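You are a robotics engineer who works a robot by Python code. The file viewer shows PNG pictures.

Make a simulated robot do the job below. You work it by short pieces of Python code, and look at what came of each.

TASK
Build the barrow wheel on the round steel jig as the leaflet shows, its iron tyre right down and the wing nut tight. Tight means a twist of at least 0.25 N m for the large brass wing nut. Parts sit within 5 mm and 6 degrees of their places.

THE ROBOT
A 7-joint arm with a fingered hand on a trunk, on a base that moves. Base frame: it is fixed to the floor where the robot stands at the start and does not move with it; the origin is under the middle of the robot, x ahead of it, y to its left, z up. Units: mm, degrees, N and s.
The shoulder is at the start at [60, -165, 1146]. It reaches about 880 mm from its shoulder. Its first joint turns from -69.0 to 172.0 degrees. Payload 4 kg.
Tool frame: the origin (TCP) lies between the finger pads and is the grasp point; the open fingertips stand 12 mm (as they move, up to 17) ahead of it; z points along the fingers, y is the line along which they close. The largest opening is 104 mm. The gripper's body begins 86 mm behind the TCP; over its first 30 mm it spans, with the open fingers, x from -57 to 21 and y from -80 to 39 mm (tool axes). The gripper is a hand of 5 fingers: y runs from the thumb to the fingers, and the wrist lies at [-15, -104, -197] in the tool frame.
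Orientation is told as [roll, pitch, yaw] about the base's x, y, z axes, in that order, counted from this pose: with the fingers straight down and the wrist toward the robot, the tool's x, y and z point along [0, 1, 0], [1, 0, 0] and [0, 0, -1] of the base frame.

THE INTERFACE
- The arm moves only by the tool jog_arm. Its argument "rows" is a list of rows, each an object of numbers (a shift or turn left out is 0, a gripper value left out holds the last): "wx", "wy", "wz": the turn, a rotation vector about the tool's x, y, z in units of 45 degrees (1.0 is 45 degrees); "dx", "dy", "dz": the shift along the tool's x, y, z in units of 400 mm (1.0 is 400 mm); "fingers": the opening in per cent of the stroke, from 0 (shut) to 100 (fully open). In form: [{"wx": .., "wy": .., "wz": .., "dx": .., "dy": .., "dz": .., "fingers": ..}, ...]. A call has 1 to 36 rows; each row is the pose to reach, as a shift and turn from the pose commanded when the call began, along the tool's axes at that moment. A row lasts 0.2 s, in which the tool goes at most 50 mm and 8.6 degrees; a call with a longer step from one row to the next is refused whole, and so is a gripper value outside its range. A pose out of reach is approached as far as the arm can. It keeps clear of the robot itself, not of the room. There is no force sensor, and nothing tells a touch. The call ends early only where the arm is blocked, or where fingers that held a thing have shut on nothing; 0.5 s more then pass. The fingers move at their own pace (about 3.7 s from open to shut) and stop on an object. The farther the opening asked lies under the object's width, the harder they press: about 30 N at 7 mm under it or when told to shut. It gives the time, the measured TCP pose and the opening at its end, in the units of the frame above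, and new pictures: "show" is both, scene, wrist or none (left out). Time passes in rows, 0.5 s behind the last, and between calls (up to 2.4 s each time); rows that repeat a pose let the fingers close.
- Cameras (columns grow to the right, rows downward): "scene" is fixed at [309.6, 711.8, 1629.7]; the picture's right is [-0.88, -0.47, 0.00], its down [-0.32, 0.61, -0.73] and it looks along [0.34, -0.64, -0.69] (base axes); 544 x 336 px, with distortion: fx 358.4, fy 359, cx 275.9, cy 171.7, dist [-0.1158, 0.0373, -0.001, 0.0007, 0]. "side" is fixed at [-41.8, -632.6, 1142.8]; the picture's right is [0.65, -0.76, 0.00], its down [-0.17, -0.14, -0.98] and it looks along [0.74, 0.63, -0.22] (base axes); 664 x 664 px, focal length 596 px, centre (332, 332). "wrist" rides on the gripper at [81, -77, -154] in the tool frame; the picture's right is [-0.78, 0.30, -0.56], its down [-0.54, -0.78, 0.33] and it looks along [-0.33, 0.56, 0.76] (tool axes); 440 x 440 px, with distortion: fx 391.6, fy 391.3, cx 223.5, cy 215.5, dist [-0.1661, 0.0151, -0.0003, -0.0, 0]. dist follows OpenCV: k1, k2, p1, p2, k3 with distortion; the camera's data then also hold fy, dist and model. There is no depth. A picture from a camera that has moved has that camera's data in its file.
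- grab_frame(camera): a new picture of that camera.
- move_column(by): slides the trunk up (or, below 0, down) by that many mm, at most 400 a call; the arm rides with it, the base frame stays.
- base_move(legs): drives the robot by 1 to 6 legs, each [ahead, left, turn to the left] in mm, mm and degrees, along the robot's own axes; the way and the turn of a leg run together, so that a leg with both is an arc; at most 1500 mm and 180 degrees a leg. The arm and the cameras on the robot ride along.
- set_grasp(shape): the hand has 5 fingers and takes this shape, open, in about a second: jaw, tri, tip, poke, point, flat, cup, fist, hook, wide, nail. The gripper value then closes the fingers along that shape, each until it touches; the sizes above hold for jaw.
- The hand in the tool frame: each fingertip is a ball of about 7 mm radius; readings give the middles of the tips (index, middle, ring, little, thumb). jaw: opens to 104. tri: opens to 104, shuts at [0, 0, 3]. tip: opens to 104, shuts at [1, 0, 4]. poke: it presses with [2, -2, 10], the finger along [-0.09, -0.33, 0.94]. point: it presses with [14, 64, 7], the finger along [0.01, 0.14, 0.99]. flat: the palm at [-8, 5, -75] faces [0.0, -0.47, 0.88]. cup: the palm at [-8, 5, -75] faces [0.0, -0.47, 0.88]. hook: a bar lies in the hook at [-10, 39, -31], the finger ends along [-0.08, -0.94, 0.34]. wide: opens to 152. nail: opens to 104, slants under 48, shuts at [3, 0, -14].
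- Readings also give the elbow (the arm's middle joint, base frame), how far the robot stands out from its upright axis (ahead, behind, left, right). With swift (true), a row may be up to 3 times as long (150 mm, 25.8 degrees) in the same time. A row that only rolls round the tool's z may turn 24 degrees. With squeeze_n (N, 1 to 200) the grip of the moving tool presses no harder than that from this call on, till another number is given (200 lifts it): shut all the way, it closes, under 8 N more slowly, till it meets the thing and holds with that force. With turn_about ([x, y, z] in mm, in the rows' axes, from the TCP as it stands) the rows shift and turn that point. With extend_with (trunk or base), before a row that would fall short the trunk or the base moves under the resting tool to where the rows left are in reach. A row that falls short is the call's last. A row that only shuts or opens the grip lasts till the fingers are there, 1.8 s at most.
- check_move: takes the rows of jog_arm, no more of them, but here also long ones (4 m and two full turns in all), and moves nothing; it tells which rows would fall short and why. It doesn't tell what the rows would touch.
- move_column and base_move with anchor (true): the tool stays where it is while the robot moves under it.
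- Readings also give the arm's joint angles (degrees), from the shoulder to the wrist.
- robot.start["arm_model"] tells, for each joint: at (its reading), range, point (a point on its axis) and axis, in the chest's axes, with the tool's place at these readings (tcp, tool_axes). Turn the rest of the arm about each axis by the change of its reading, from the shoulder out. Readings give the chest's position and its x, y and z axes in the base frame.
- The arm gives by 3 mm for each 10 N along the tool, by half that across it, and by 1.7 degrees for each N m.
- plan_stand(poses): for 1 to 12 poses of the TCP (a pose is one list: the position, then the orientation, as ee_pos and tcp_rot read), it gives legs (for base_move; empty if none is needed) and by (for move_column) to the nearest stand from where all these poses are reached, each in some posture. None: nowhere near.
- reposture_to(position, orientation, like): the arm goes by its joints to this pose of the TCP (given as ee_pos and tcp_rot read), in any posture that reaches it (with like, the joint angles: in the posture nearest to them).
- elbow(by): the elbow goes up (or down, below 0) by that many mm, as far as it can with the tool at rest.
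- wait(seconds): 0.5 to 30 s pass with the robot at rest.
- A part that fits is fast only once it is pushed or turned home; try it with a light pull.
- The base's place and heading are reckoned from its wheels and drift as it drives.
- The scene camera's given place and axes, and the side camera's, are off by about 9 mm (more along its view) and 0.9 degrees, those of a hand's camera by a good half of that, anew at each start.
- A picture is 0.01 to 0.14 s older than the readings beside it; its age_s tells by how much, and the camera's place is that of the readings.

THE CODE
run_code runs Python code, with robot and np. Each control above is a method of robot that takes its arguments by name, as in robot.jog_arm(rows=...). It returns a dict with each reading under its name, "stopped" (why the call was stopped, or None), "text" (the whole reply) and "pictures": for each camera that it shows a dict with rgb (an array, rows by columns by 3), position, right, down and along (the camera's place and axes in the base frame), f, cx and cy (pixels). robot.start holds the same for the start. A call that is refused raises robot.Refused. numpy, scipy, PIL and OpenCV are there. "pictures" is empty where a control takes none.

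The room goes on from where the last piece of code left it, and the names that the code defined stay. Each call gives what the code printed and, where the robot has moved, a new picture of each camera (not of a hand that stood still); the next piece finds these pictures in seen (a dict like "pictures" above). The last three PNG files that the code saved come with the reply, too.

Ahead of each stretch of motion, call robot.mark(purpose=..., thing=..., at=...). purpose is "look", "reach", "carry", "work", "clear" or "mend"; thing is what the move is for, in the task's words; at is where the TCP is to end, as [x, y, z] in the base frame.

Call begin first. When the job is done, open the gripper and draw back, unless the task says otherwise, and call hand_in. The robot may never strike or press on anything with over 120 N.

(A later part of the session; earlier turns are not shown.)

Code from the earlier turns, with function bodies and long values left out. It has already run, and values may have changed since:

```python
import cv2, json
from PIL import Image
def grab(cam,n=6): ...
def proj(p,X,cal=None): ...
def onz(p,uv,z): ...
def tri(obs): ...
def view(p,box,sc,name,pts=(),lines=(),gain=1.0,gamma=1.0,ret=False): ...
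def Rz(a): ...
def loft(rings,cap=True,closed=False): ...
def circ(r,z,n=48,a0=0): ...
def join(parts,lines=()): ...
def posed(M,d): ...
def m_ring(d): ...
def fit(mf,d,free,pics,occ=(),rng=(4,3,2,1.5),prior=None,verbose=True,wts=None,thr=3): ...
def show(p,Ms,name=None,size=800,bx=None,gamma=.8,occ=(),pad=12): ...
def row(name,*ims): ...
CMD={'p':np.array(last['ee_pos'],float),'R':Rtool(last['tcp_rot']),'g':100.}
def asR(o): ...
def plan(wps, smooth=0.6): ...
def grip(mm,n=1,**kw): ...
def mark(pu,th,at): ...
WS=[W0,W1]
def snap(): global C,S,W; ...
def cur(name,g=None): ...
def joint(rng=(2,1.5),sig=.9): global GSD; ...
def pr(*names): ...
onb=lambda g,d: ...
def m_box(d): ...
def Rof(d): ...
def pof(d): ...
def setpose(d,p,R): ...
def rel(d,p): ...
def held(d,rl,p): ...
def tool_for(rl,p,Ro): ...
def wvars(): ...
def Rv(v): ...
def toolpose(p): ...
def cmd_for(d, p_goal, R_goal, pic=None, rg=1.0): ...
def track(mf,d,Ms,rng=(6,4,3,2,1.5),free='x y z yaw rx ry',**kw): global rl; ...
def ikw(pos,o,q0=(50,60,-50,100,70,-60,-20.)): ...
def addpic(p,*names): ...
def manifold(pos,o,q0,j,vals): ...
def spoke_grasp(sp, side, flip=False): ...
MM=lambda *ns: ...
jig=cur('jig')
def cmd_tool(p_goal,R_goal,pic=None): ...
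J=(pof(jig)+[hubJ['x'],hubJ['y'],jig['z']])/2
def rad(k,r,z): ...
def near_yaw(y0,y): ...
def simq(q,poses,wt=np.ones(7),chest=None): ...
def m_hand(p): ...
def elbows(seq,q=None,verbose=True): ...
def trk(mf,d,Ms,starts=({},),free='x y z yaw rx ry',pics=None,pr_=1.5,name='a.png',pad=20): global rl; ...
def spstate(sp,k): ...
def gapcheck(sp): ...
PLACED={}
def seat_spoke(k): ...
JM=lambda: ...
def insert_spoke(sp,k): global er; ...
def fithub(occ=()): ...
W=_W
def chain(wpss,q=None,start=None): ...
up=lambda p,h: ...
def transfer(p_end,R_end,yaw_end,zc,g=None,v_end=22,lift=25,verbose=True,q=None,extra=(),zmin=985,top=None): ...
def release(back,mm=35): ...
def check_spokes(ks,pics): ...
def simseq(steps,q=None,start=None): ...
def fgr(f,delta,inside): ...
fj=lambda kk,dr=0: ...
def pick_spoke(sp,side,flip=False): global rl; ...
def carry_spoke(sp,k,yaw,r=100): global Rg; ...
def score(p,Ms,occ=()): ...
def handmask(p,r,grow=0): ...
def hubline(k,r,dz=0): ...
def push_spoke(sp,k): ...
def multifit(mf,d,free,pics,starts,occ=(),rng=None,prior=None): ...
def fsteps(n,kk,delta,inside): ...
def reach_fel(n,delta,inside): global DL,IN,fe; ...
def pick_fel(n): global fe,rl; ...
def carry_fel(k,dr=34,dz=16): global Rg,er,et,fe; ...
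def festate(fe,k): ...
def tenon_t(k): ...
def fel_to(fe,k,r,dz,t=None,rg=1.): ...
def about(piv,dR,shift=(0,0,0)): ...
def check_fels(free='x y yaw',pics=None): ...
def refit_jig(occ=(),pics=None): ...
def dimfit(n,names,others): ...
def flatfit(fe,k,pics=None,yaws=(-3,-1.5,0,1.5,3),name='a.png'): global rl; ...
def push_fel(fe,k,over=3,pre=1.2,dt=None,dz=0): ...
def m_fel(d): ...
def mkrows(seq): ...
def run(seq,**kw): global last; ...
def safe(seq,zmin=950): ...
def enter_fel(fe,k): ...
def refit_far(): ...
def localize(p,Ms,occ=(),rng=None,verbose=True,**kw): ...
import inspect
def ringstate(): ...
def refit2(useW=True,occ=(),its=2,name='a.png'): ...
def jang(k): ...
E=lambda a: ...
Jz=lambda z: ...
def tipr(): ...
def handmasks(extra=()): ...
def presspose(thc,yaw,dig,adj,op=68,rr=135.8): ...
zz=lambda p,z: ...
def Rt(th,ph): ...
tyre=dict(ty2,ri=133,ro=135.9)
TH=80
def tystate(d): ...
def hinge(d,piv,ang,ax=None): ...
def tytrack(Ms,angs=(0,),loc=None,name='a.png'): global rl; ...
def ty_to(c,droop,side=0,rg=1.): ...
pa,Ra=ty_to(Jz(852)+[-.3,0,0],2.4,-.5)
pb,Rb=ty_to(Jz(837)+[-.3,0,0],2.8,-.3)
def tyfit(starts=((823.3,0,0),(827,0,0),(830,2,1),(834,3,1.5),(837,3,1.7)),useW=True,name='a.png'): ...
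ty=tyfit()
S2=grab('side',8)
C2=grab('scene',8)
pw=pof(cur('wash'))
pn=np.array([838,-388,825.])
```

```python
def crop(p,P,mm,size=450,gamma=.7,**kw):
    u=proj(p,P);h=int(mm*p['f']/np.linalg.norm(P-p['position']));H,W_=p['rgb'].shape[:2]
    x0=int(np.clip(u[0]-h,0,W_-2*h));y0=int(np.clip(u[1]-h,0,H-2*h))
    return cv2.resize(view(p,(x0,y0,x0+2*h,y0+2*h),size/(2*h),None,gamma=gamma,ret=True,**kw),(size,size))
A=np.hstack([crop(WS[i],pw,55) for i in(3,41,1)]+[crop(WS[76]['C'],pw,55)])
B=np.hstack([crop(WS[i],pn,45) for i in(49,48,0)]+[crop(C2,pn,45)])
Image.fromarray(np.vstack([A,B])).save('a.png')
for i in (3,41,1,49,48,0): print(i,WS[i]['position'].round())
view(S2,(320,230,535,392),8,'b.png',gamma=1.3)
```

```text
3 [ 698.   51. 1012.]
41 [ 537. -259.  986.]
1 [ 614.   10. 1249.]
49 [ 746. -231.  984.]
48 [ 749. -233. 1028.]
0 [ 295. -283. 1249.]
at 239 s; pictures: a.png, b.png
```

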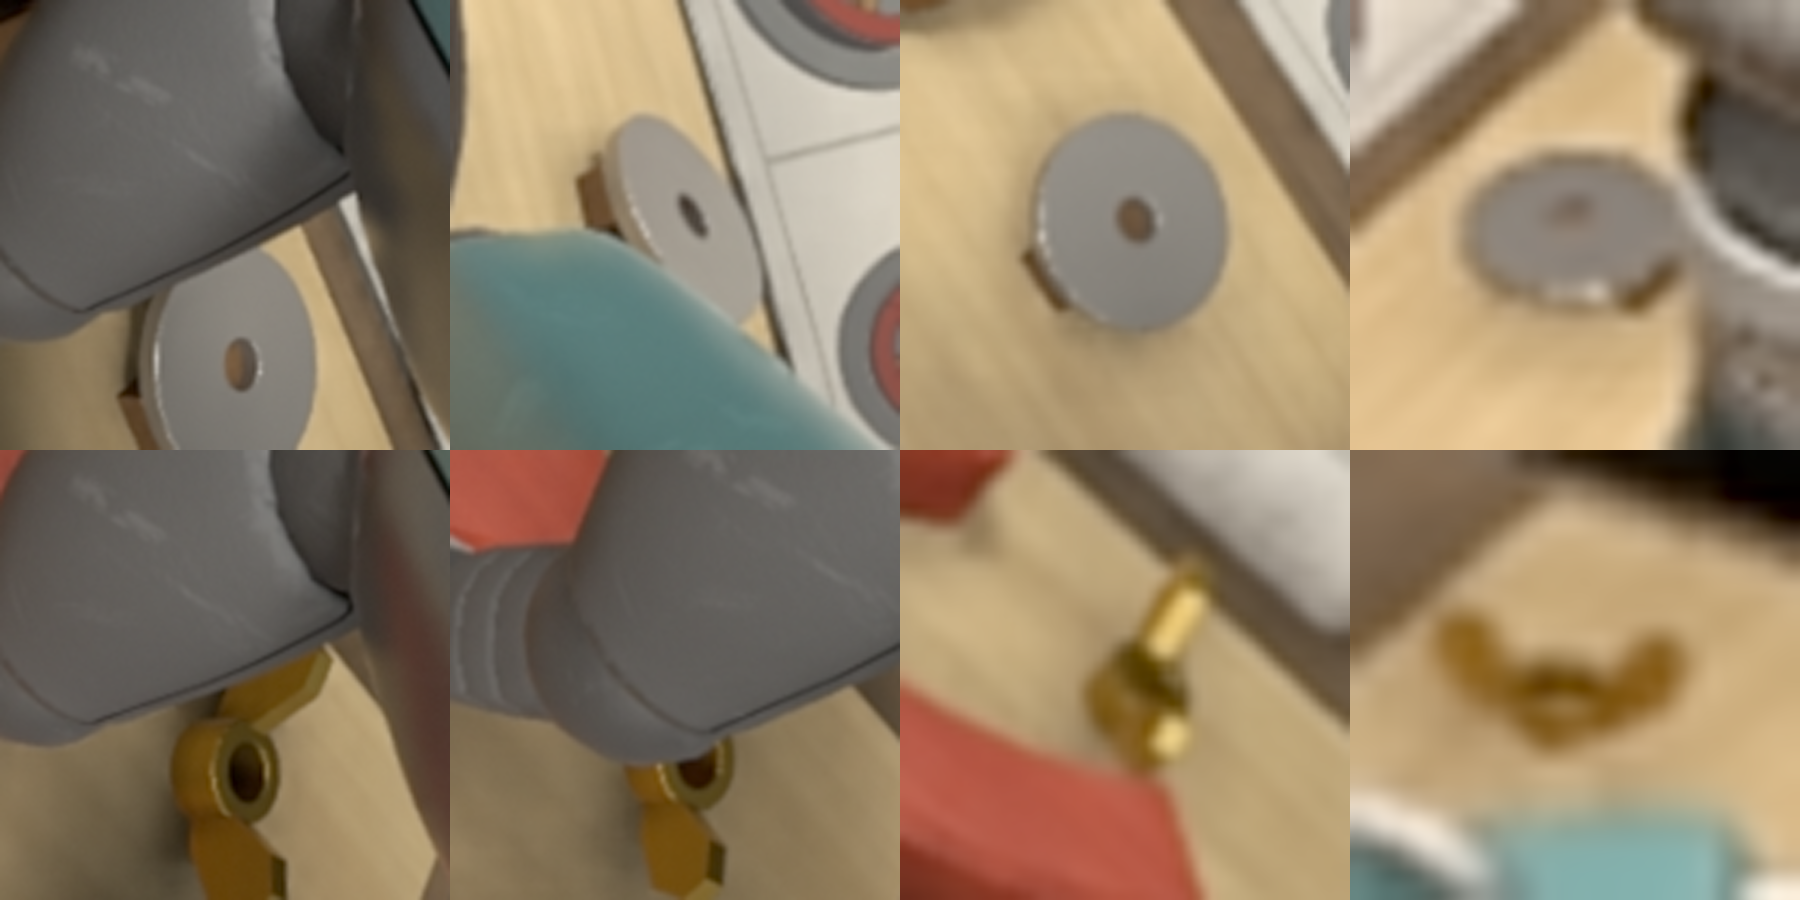

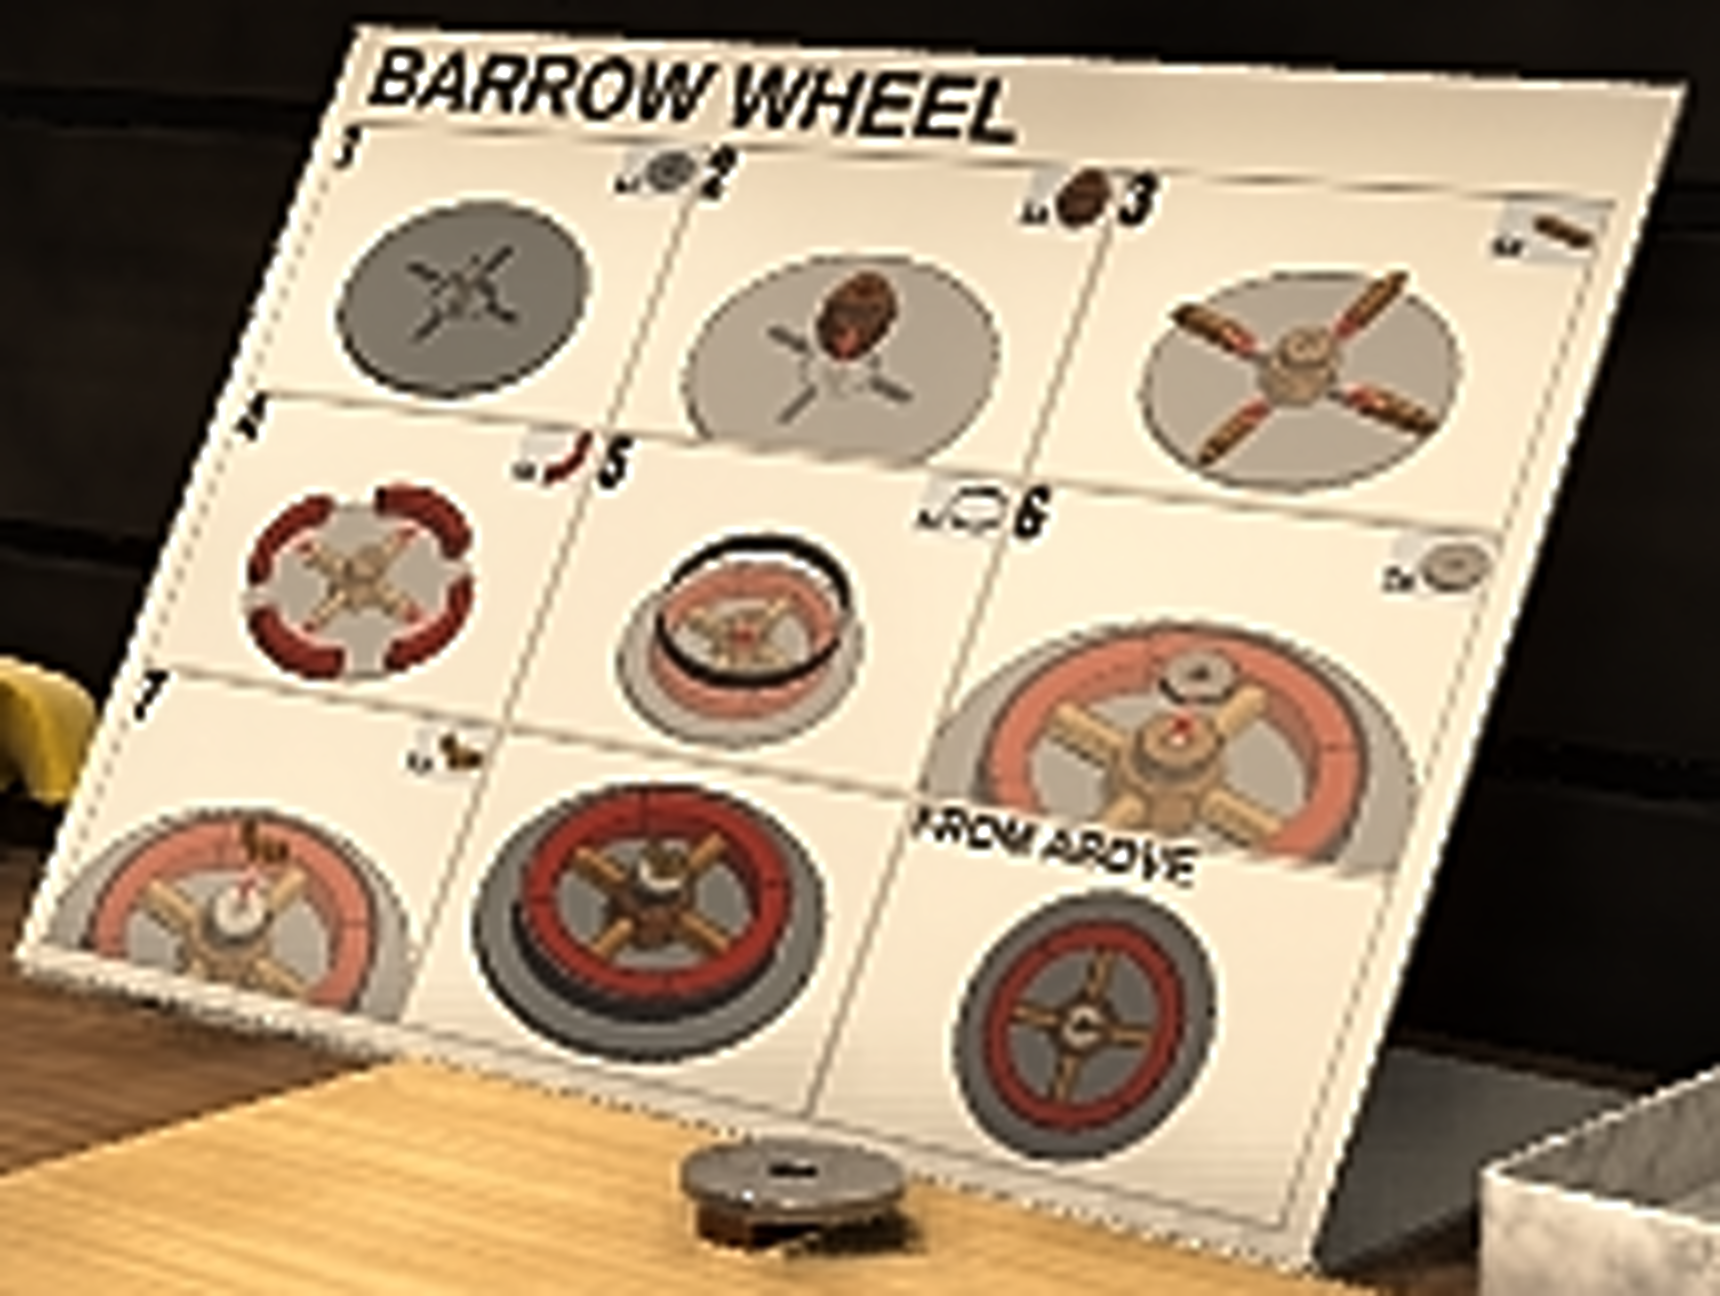

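```python
wa=fit(m_ring,cur('wash'),'x y z',[S2,WS[76]['C'],WS[65]['C'],WS[41],WS[1]],rng=(2,1.5,1.5));pw=pof(wa)
print('leaflet corners',onz(S2,(322.3,351),801),onz(S2,(484,388.5),801))
for y in(75,87,100):
    print('--',y);simseq([('wash',pw+[0,0,6],y),('stud',Jz(885),y)])
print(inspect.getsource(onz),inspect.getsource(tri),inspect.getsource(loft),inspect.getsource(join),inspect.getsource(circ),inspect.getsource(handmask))
```

```text
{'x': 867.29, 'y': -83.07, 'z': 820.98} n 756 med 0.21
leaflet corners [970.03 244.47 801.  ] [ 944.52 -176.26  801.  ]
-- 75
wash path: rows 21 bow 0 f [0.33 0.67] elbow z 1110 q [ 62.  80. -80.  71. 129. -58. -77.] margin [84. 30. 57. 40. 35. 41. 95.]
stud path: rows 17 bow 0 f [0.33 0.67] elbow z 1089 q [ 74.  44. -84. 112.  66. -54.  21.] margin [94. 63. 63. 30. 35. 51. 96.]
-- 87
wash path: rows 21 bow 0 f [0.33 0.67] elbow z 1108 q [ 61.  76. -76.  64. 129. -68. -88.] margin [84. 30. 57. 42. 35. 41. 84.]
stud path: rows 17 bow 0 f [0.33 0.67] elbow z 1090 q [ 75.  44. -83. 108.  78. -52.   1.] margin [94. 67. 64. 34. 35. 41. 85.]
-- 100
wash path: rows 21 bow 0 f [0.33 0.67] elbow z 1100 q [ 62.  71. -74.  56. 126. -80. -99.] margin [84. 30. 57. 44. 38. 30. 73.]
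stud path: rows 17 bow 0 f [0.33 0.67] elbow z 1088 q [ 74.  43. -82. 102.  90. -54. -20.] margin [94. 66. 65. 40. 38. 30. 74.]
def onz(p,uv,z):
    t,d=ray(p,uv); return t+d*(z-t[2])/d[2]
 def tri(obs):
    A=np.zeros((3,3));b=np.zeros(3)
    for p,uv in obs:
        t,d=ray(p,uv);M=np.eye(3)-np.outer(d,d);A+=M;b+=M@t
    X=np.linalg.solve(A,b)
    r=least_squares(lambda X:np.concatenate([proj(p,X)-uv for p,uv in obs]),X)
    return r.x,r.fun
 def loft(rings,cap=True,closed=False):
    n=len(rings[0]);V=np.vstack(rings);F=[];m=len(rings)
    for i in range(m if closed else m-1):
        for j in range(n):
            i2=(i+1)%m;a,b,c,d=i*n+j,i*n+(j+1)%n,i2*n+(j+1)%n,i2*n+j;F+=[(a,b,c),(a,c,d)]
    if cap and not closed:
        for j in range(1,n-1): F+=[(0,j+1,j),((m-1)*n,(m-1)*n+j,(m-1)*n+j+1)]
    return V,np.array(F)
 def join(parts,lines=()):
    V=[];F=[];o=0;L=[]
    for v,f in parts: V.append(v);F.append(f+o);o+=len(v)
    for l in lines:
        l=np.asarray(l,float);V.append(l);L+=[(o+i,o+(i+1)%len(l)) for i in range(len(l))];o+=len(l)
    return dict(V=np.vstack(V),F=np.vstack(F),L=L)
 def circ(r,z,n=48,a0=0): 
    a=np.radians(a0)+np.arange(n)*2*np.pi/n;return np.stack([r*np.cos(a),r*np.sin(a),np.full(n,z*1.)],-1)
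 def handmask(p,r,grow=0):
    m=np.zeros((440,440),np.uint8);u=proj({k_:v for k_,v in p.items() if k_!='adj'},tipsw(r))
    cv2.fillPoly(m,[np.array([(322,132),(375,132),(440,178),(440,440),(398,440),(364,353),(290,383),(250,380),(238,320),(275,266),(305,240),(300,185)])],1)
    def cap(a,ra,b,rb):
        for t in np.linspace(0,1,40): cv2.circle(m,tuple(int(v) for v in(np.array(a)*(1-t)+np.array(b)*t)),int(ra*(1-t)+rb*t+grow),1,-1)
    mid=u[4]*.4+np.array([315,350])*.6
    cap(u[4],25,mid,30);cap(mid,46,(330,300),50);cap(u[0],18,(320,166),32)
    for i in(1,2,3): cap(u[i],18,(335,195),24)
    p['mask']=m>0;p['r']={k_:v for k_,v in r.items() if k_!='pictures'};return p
at 239 s; pictures: none, as the robot has not moved
```

```python
PLACED['tyre']=m_ring(dict(tyre,x=J[0],y=J[1]-.4,z=jig['z']+.1))
Rg=asR(80);pg=pw+[0,0,2-.8]-Rg@[0,1.5,3.3];adj0=np.array([1.5,-2,-2.5])
mark('reach','washer',pg)
p0=CMD['p'];ph=pg-adj0+[0,0,32]
sq=plan([(zz(p0,925),None,40,28),(zz(ph,915)*.5+zz(p0,925)*.5,Rt(80,8),68),(zz(ph,895),Rg),(ph,None,None,20)])
run(safe(sq));CMD['yaw']=80;snap();handmasks()
W['adj']=np.r_[adj0,0,0,0];localize(W,[m_ring(wa)]+MM('board'),[],rng=(8,5,3,2,1.5));print(toolpose(W)[0]-pg)
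row('a.png',show(W,[m_ring(wa)]+MM('board'),size=800,bx=(0,0,440,440)),show(W,[m_ring(wa)],size=800))
```

```text
elbow min [ 667.  143. 1113.] end [ 556. -249. 1129.] q [ 66.  80. -79.  71. 128. -65. -78.] margin [83. 30. 57. 43. 36. 39. 94.]
t 244.1 pos [865.5, -83.0, 858.7] [0.1, 0.1, 80.1] err [-0.03 -0.45 -1.28] [-0.08  0.12  0.1 ] w 65.1  
   q [63.9, 80.4, -75.6, 72.3, 125.8, -64.6, -76.0] chest [230.0, 139.0, 1155.9] tips [[9.3, 40.6, 4.0], [-7.9, 40.0, 4.0], [-25.6, -5.5, -55.9], [-37.1, -8.6, -62.4], [0.9, -41.9, 2.5]]
pic 81
adj [ 2.27 -4.24 -1.62  0.01  0.1  -0.1 ] n 334 med 0.13
[ 0.27 -1.36 32.36]
at 244 s; pictures: scene, wrist, side, a.png
```

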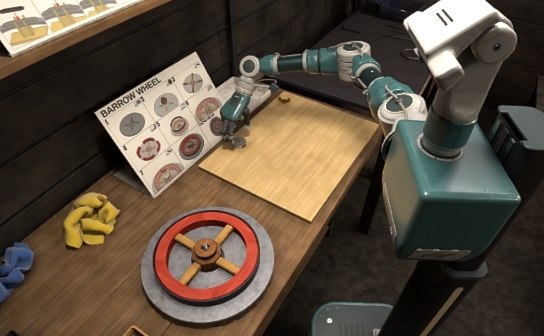

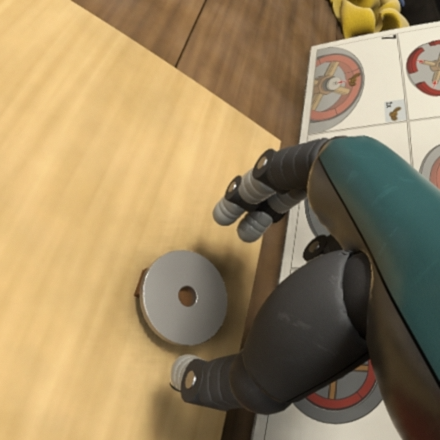

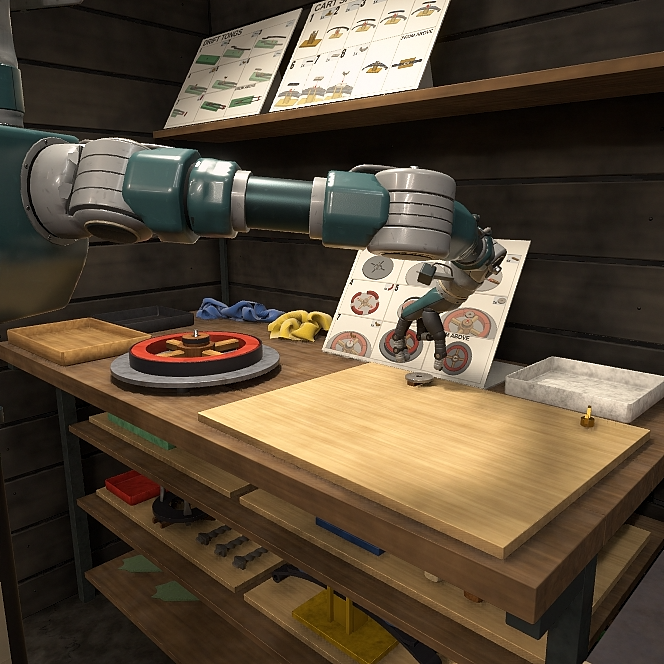

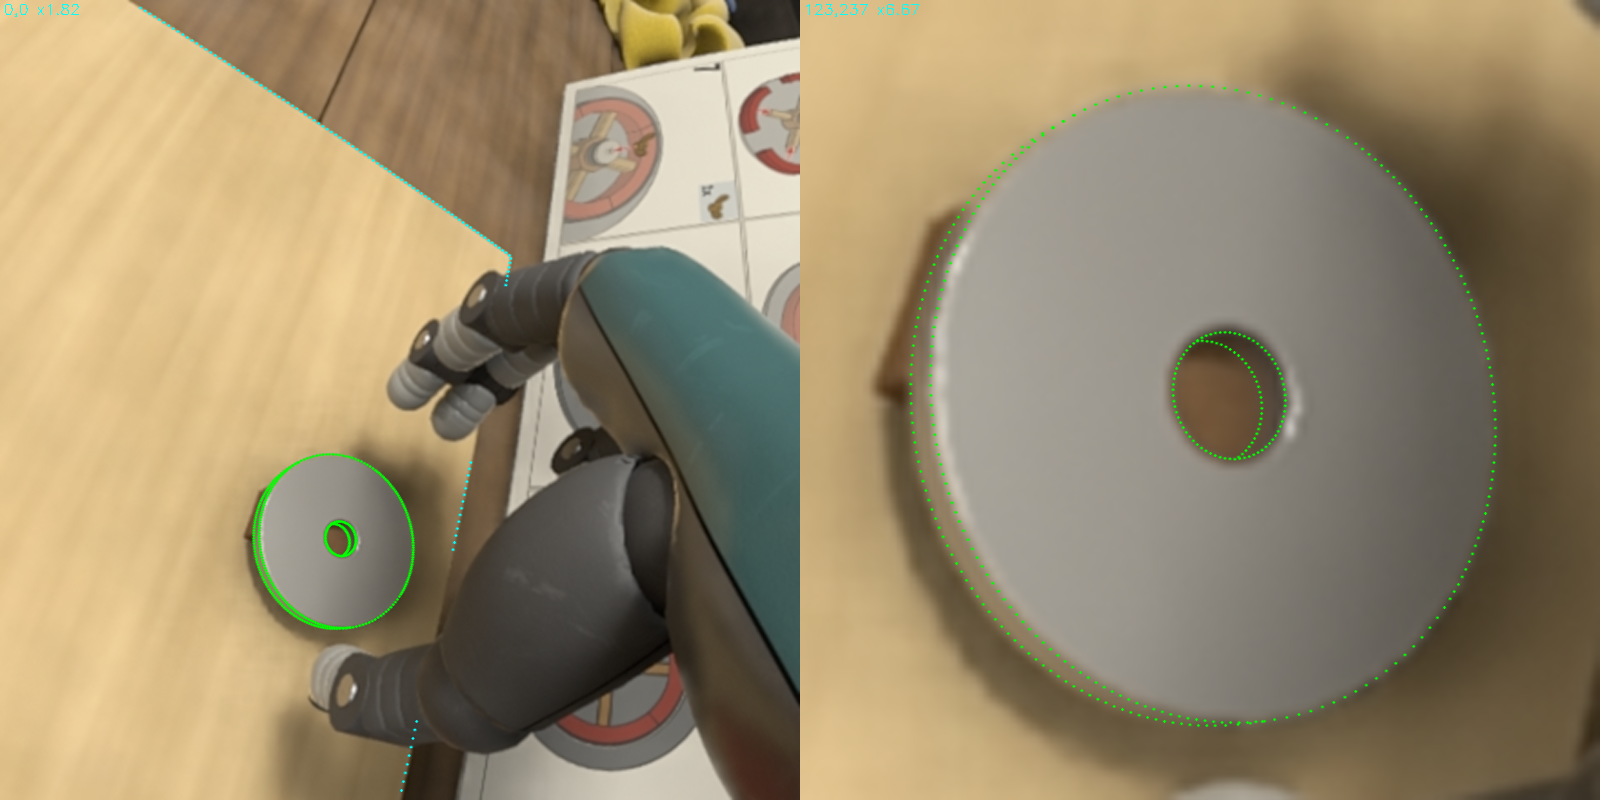

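```python
p1,R1=cmd_tool(pg-Rg@[.5,0,0],Rg)
run(safe(plan([(up(p1,14),R1,None,12),(p1,R1,62,6)])));grip(0,squeeze_n=9);snap();handmasks()
W['adj']=WS[-2]['adj'].copy();localize(W,MM('board'),[m_ring(wa)],rng=(3,2,1.5));print(toolpose(W)[0]-pg)
wh=multifit(m_ring,wa,'x y z rx ry',[W],[{}],prior=dict(x=3,y=3,z=1));rl=rel(wh,W);print(rl[0])
row('a.png',show(W,[m_ring(wh)],size=800,pad=30),show(S,[m_ring(wh)],size=800,pad=20))
```

```text
elbow min [ 561. -248. 1117.] end [ 561. -248. 1117.] q [ 61.  79. -77.  70. 128. -62. -80.] margin [107.  67.  70.  68.  36.  50.  92.]
t 245.8 pos [866.0, -80.9, 829.4] [0.1, 0.1, 80.1] err [0.24 0.38 1.78] [-0.14  0.28  0.06] w 60.6  
   q [63.8, 78.8, -80.5, 70.3, 128.8, -61.0, -79.6] chest [230.0, 139.1, 1156.2] tips [[9.1, 38.2, 3.8], [-8.1, 39.2, 4.0], [-25.6, -5.5, -55.9], [-37.1, -8.6, -62.4], [-0.1, -38.1, 2.1]]
t 247.5 pos [866.0, -81.2, 829.3] [0.1, 0.1, 80.1] err [0.24 0.08 1.68] [-0.14  0.28  0.06] w 42.8  
   q [63.8, 78.8, -80.5, 70.3, 128.8, -61.0, -79.6] chest [229.9, 139.1, 1156.2] tips [[9.2, 28.9, 4.3], [-9.2, 28.5, 4.0], [-25.1, -7.2, -61.0], [-36.5, -7.4, -66.6], [-0.8, -30.3, 2.9]]
pic 82
adj [ 0.91 -3.08 -1.36  0.02  0.04 -0.24] n 85 med 0.0
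[0.08 0.18 0.99]
score 108.6 {'x': 866.86, 'y': -82.85, 'z': 822.76, 'rx': -1.47, 'ry': 0.05}
[0.52 1.46 3.71]
at 247 s; pictures: scene, wrist, side, a.png
```

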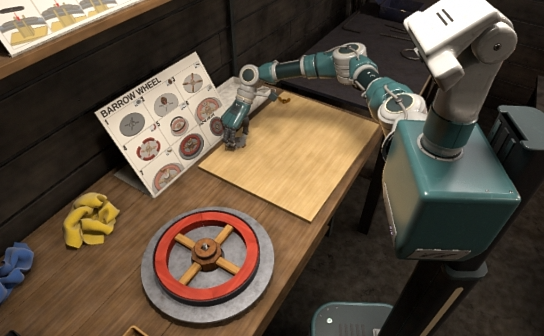

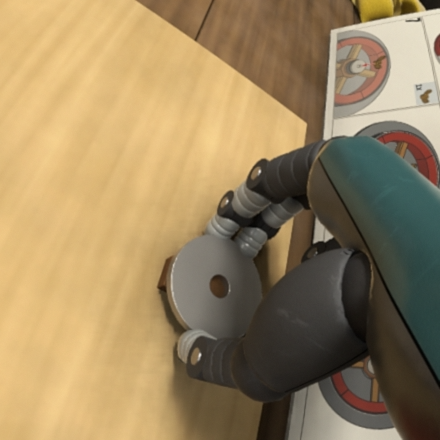

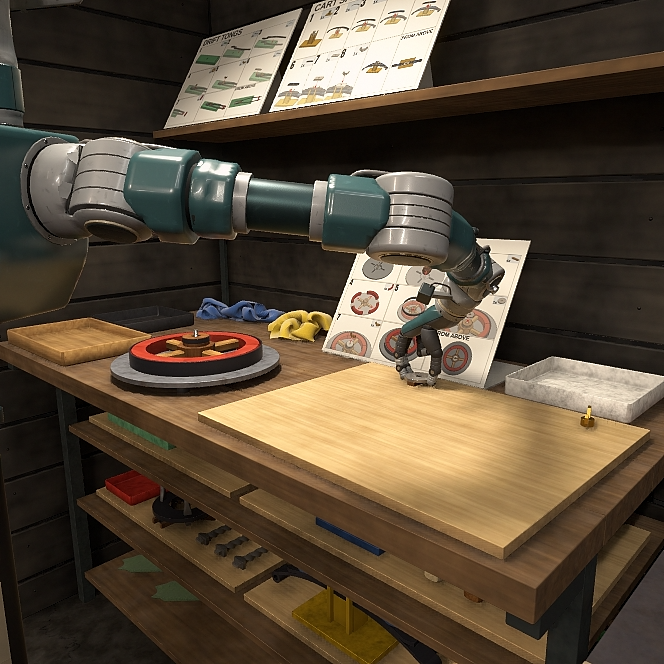

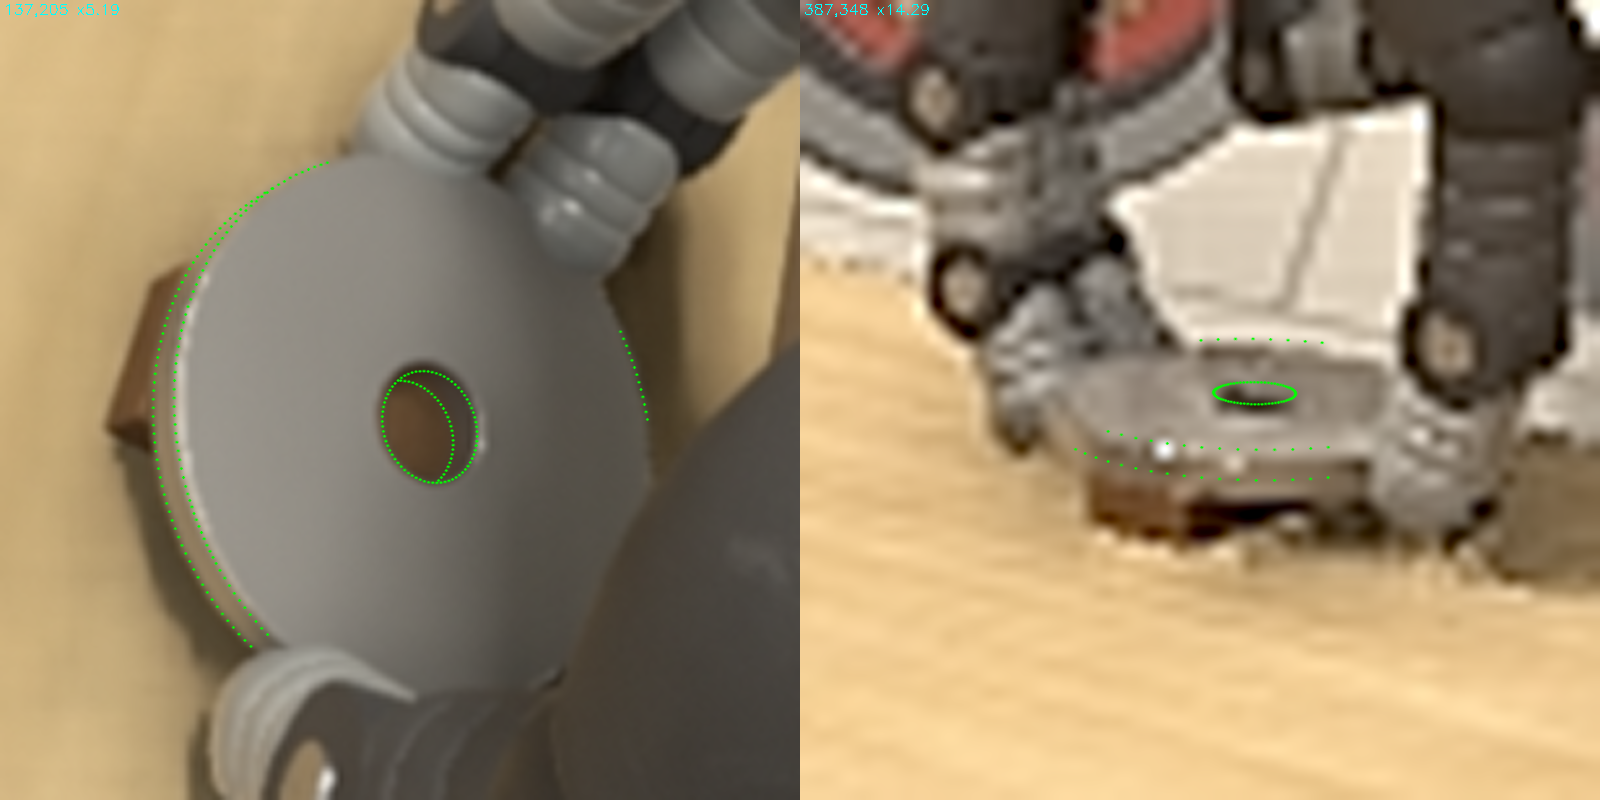

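```python
wh=dict(wh,rx=0,ry=0);adjJ=np.array([2.2,2.2,-2])
p1,R1=cmd_for(wh,Jz(896),Rof(wh));p1=p1-(adjJ-W['adj'][:3])
mark('carry','washer',Jz(879))
p0=CMD['p'];sq=plan([(up(p0,16),None,None,8),(zz(p0,915),None,None,30),(zz(p1,920),R1),(p1,None,None,12)])
run(safe(sq));snap();handmasks()
W['adj']=np.r_[adjJ,0,0,0];localize(W,JM(),[m_ring(held(wh,rl,W))])
r0=rl;wh=multifit(m_ring,held(wh,rl,W),'x y z rx ry',[W,S],[{}],JM(),prior=dict(x=3,y=3,z=1));rl=rel(wh,W);print(rl[0],pof(wh)-Jz(0))
row('a.png',show(W,[m_ring(wh)]+JM(),size=800,bx=(0,0,440,440)),show(S,[m_ring(wh)]+JM(),size=800,pad=20))
```

```text
elbow min [ 673.  -80. 1102.] end [ 673.  -80. 1102.] q [ 77.  45. -85. 111.  72. -54.  14.] margin [91. 64. 62. 31. 35. 47. 92.]
t 251.7 pos [690.4, 347.1, 902.6] [0.0, 0.1, 80.1] err [-0.76  0.59  1.1 ] [-0.15  0.18  0.06] w 42.4  
   q [78.0, 44.3, -84.8, 111.2, 72.3, -54.0, 14.1] chest [230.3, 142.4, 1155.3] tips [[8.8, 28.5, 4.2], [-9.2, 28.5, 4.0], [-25.1, -5.0, -65.7], [-36.6, -6.0, -70.4], [-1.7, -30.6, 3.2]]
pic 83
adj [ 1.81  0.94 -2.65  0.35 -0.06  0.09] n 1847 med 0.36
score 121.8 {'x': 693.07, 'y': 350.27, 'z': 896.25, 'rx': 0.48, 'ry': 0.59}
[-0.06  2.07  4.95] [ -0.48   0.05 896.25]
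at 252 s; pictures: scene, wrist, side, a.png
```

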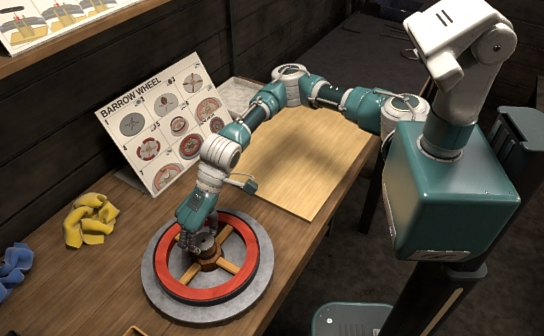

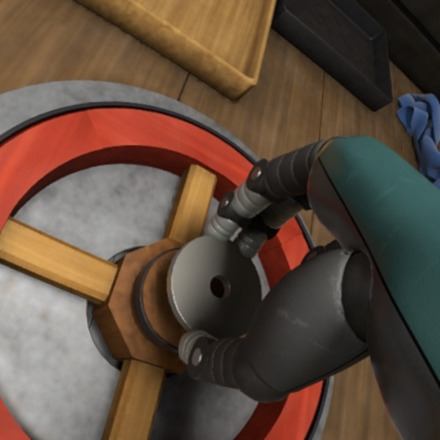

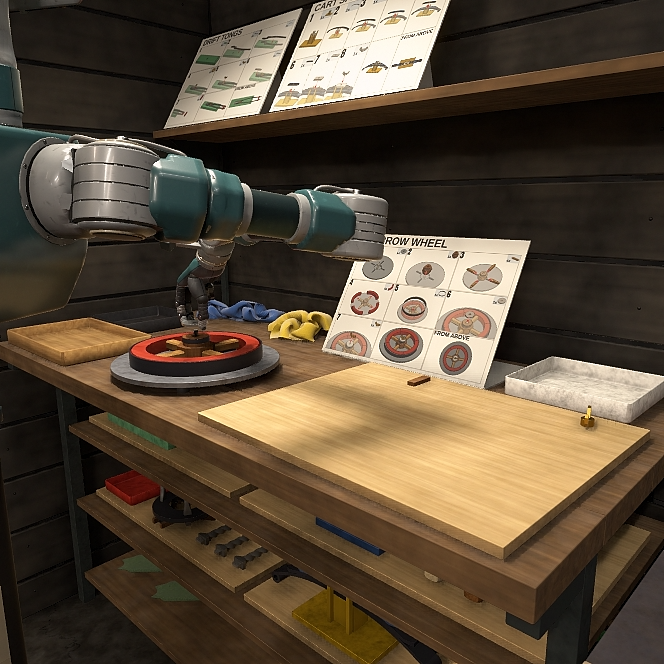

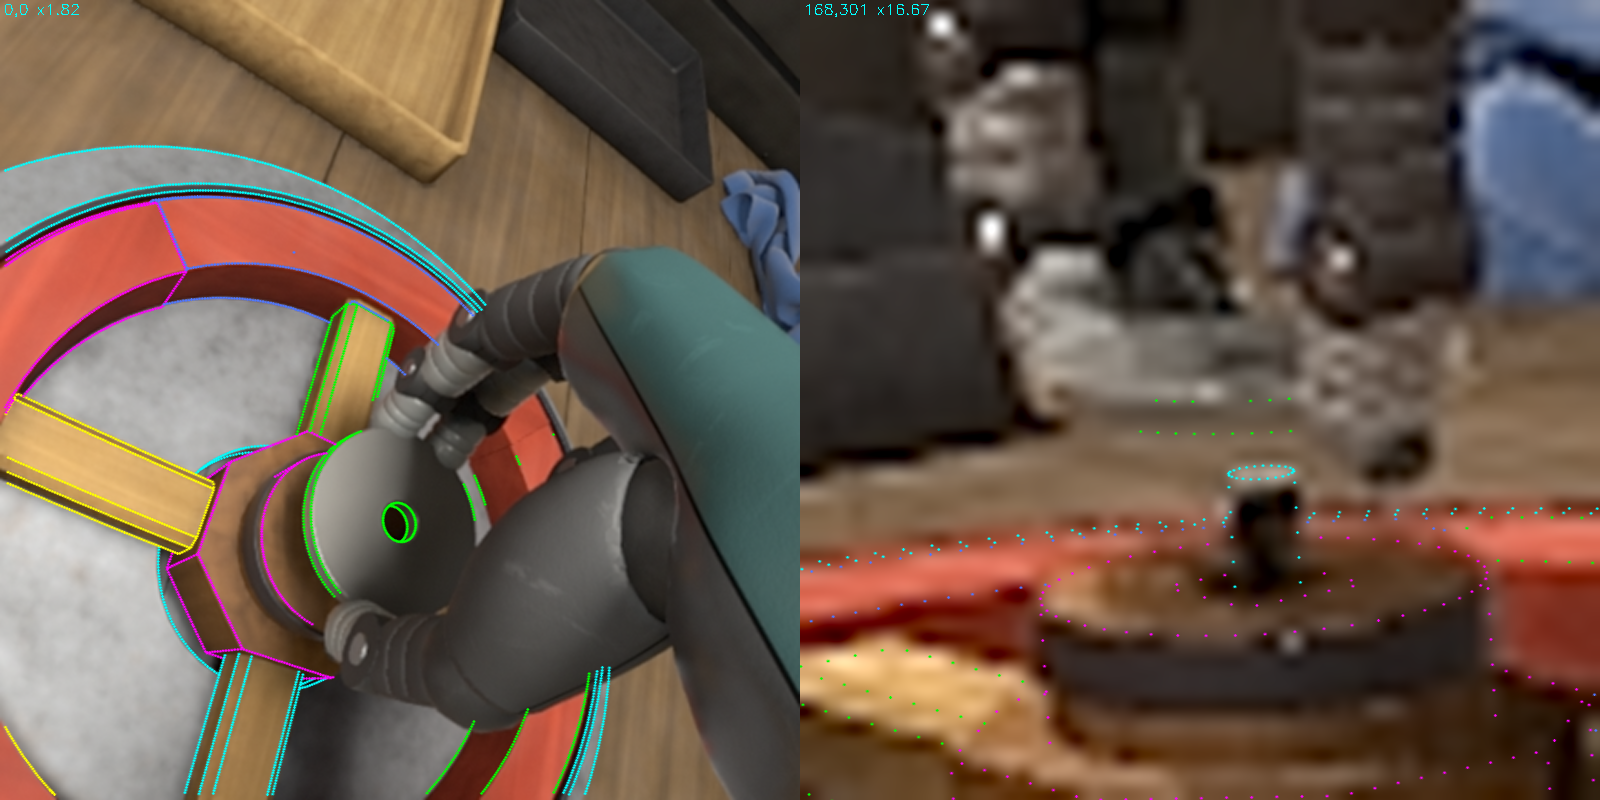

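```python
def m_stud(d): return posed(join([loft([circ(d['r'],-14,32),circ(d['r'],-d['c'],32),circ(d['r']-d['c'],0,32)])]),d)
stud=dict(x=J[0],y=J[1],z=885.5,yaw=0,rx=0,ry=0,r=4,c=.7)
L=[]
for i,p in enumerate(WS[:83]):
    P=Jz(884);u=proj(p,P);d=(P-p['position'])@p['along']
    if 'adj' in p and i>8 and d>0 and d/np.linalg.norm(P-p['position'])>.75 and 10<u[0]<430 and 10<u[1]<430 and not p['mask'][int(u[1]),int(u[0])] and d<330: L.append(i)
print(L)
LL=[i for i in L if i in(9,21,22,24,36,37,50,51,63,64,65,70)]
stud=fit(m_stud,stud,'x y z r',[WS[i] for i in LL],rng=(3,2,1.5));print(pof(stud)-Jz(0))
ims=[show(WS[i],[m_stud(stud)],size=300,pad=8)[:300,:300] for i in LL][:12]
while len(ims)%6: ims.append(ims[0]*0)
Image.fromarray(np.vstack([np.hstack(ims[i:i+6]) for i in range(0,len(ims),6)])).save('a.png')
a_=W['adj'].copy();localize(W,MM('jig','hubJ'),[m_ring(wh)]+list(PLACED.values()),rng=(2.5,1.5));print(pof(held(wh,rl,W))-Jz(0))
```

```text
[9, 22, 23, 24, 25, 26, 27, 50, 51, 52, 53, 54, 63, 64, 65, 66, 70]
{'x': 693.32, 'y': 350.6, 'z': 884.28, 'r': 4.82} n 912 med 0.39
[ -0.23   0.38 884.28]
adj [ 2.35  2.13 -1.86  0.08  0.02  0.05] n 452 med 0.12
[ -0.12   0.42 896.6 ]
at 252 s; pictures: a.png
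```

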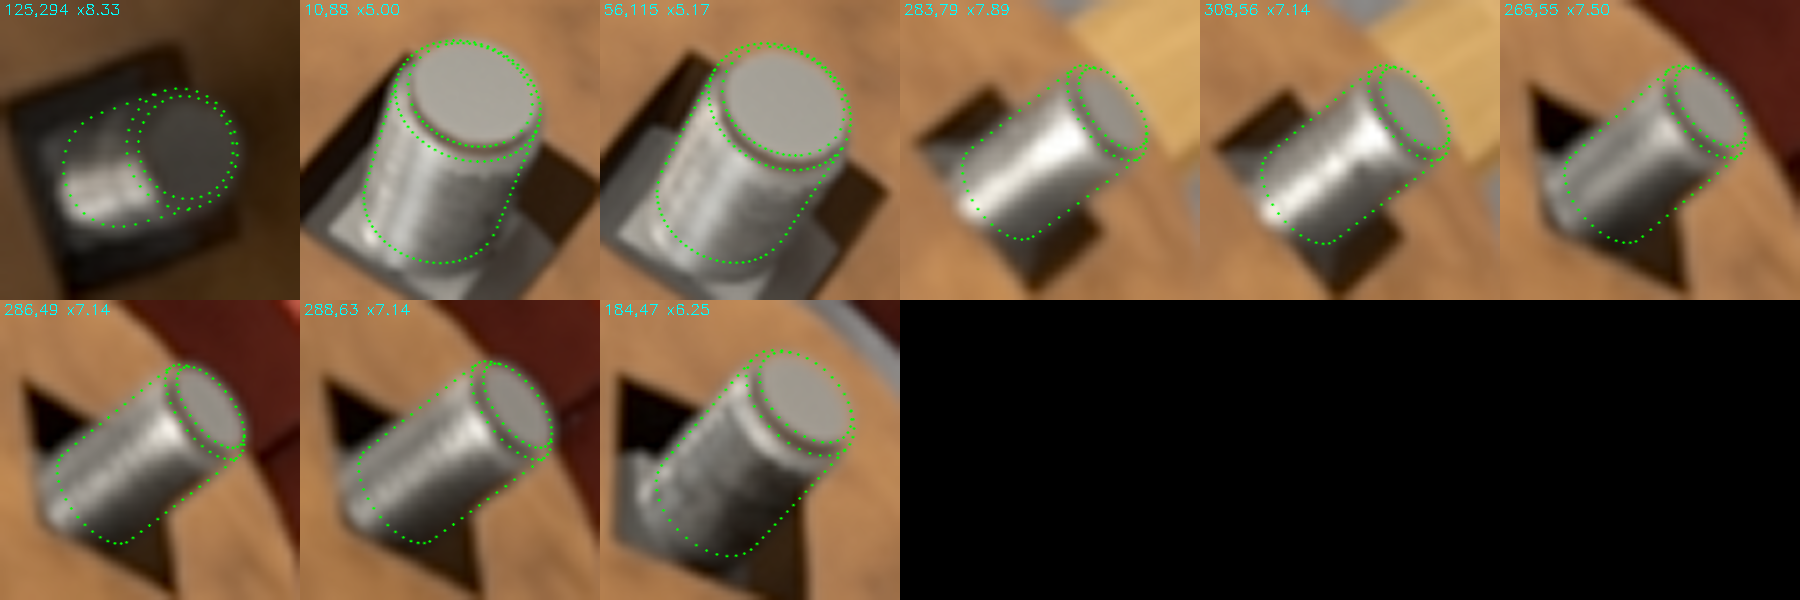

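```python
wh=held(wh,rl,W);ST=pof(stud);Sz=lambda z:np.array([ST[0],ST[1],z])
p1,R1=cmd_for(wh,Sz(882.7),Rof(wh))
run(safe(plan([(p1,R1,None,3.5)])));snap();handmasks()
def watrack():
    global wh,rl
    W['adj']=WS[-2]['adj'].copy();localize(W,MM('jig','hubJ'),[m_ring(held(wh,rl,W))]+list(PLACED.values()),rng=(4,2.5,1.5))
    wh=multifit(m_ring,held(wh,rl,W),'x y z rx ry',[W,S],[{}],JM(),prior=dict(x=3,y=3,z=1));rl=rel(wh,W);print(rl[0],pof(wh)-Sz(0))
    row('a.png',show(W,[m_ring(wh),m_stud(stud)]+MM('hubJ'),size=600,pad=20),crop(W,Sz(884),14,600,gamma=.55),crop(S,Sz(880),45,600))
watrack()
```

```text
elbow min [ 672.  -79. 1097.] end [ 672.  -79. 1097.] q [ 76.  45. -86. 111.  71. -52.  14.] margin [ 92.  68.  61.  32.  92.  62. 158.]
t 253.8 pos [691.9, 346.6, 886.4] [0.1, 0.1, 80.1] err [ 0.86  0.13 -1.2 ] [-0.14  0.28  0.06] w 42.2  
   q [76.4, 44.1, -85.4, 110.5, 70.8, -52.7, 13.8] chest [230.2, 142.3, 1155.4] tips [[8.8, 28.5, 4.2], [-9.3, 28.4, 4.4], [-25.1, -5.0, -65.7], [-36.6, -6.0, -70.4], [0.0, -30.2, 3.4]]
pic 84
adj [ 2.4   0.82 -1.33  0.04 -0.07  0.02] n 473 med 0.13
score 104.3 {'x': 693.57, 'y': 350.15, 'z': 881.77, 'rx': -0.52, 'ry': 0.6}
[0.34 1.43 4.78] [  0.25  -0.45 881.77]
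at 254 s; pictures: scene, wrist, side, a.png
```

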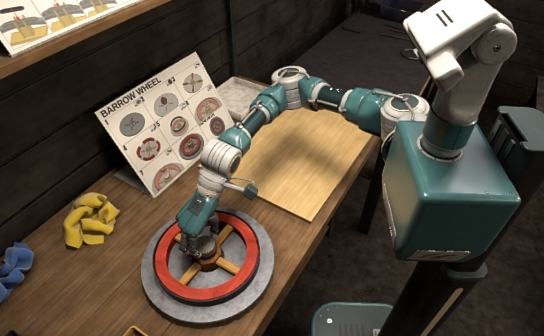

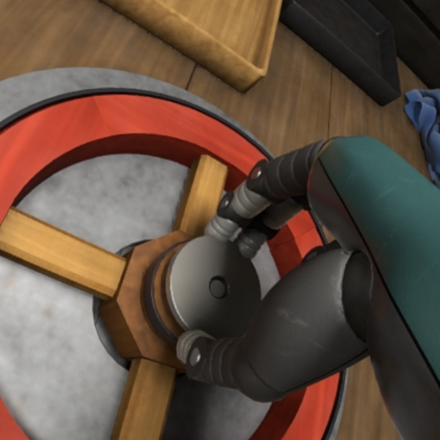

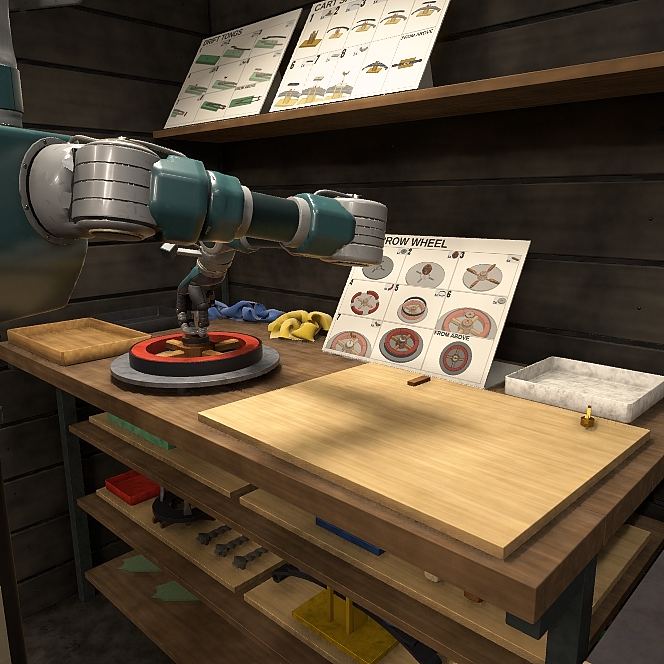

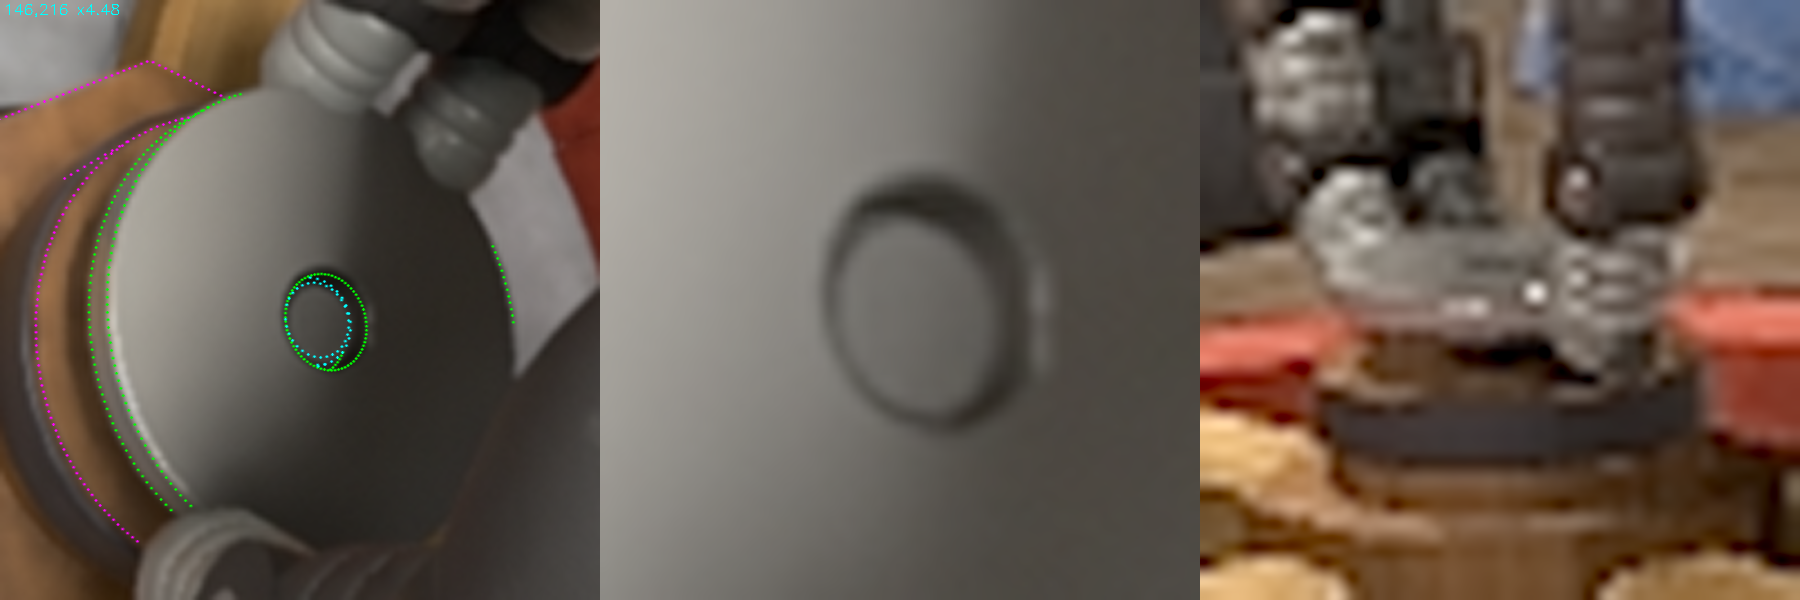

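```python
p1=CMD['p']+[0,.2,-7.8]
run(safe(plan([(p1,None,None,3.5)])));mark('clear','washer',p1);grip(60);snap();handmasks()
W['adj']=WS[-2]['adj'].copy();wh=setpose(wh,Sz(871.4),np.eye(3));localize(W,MM('jig','hubJ'),[m_ring(wh)]+list(PLACED.values()),rng=(4,2.5,1.5))
wh=multifit(m_ring,wh,'x y z rx ry',[W,S],[dict(z=2)],JM(),prior=dict(x=3,y=3,z=1));print(pof(wh)-Sz(0))
row('a.png',show(W,[m_ring(wh),m_stud(stud)]+MM('hubJ'),size=600,pad=20),crop(W,Sz(878),40,600,gamma=.6),crop(S,Sz(880),45,600))
```

```text
elbow min [ 671.  -79. 1093.] end [ 671.  -79. 1093.] q [ 76.  45. -86. 111.  70. -52.  14.] margin [ 94.  68.  61.  33.  93.  63. 158.]
t 255.0 pos [693.1, 346.3, 884.8] [0.0, -0.6, 80.1] err [ 2.06 -0.37  5.  ] [0.54 0.06 0.06] w 42.2  
   q [75.7, 44.2, -85.4, 110.3, 70.0, -51.8, 13.7] chest [229.2, 142.1, 1155.8] tips [[9.0, 27.1, 4.0], [-9.7, 27.3, 3.3], [-25.1, -5.0, -65.7], [-36.6, -6.0, -70.4], [0.4, -31.7, 2.4]]
t 256.5 pos [691.7, 345.9, 880.3] [0.1, 0.2, 80.1] err [ 0.66 -0.77  0.5 ] [-0.23  0.3   0.06] w 61.9  
   q [75.5, 44.1, -85.7, 110.3, 69.9, -52.0, 13.7] chest [230.0, 142.9, 1157.3] tips [[8.6, 36.9, 3.4], [-9.2, 38.0, 4.3], [-25.7, -7.4, -57.7], [-36.5, -6.9, -64.6], [0.1, -38.0, 2.5]]
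pic 85
adj [ 0.78  2.59 -2.27 -0.04 -0.19 -0.08] n 482 med 0.15
score 85.8 {'x': 694.37, 'y': 350.87, 'z': 871.06, 'rx': 1.3, 'ry': -0.18}
[  1.05   0.27 871.06]
at 257 s; pictures: scene, wrist, side, a.png
```

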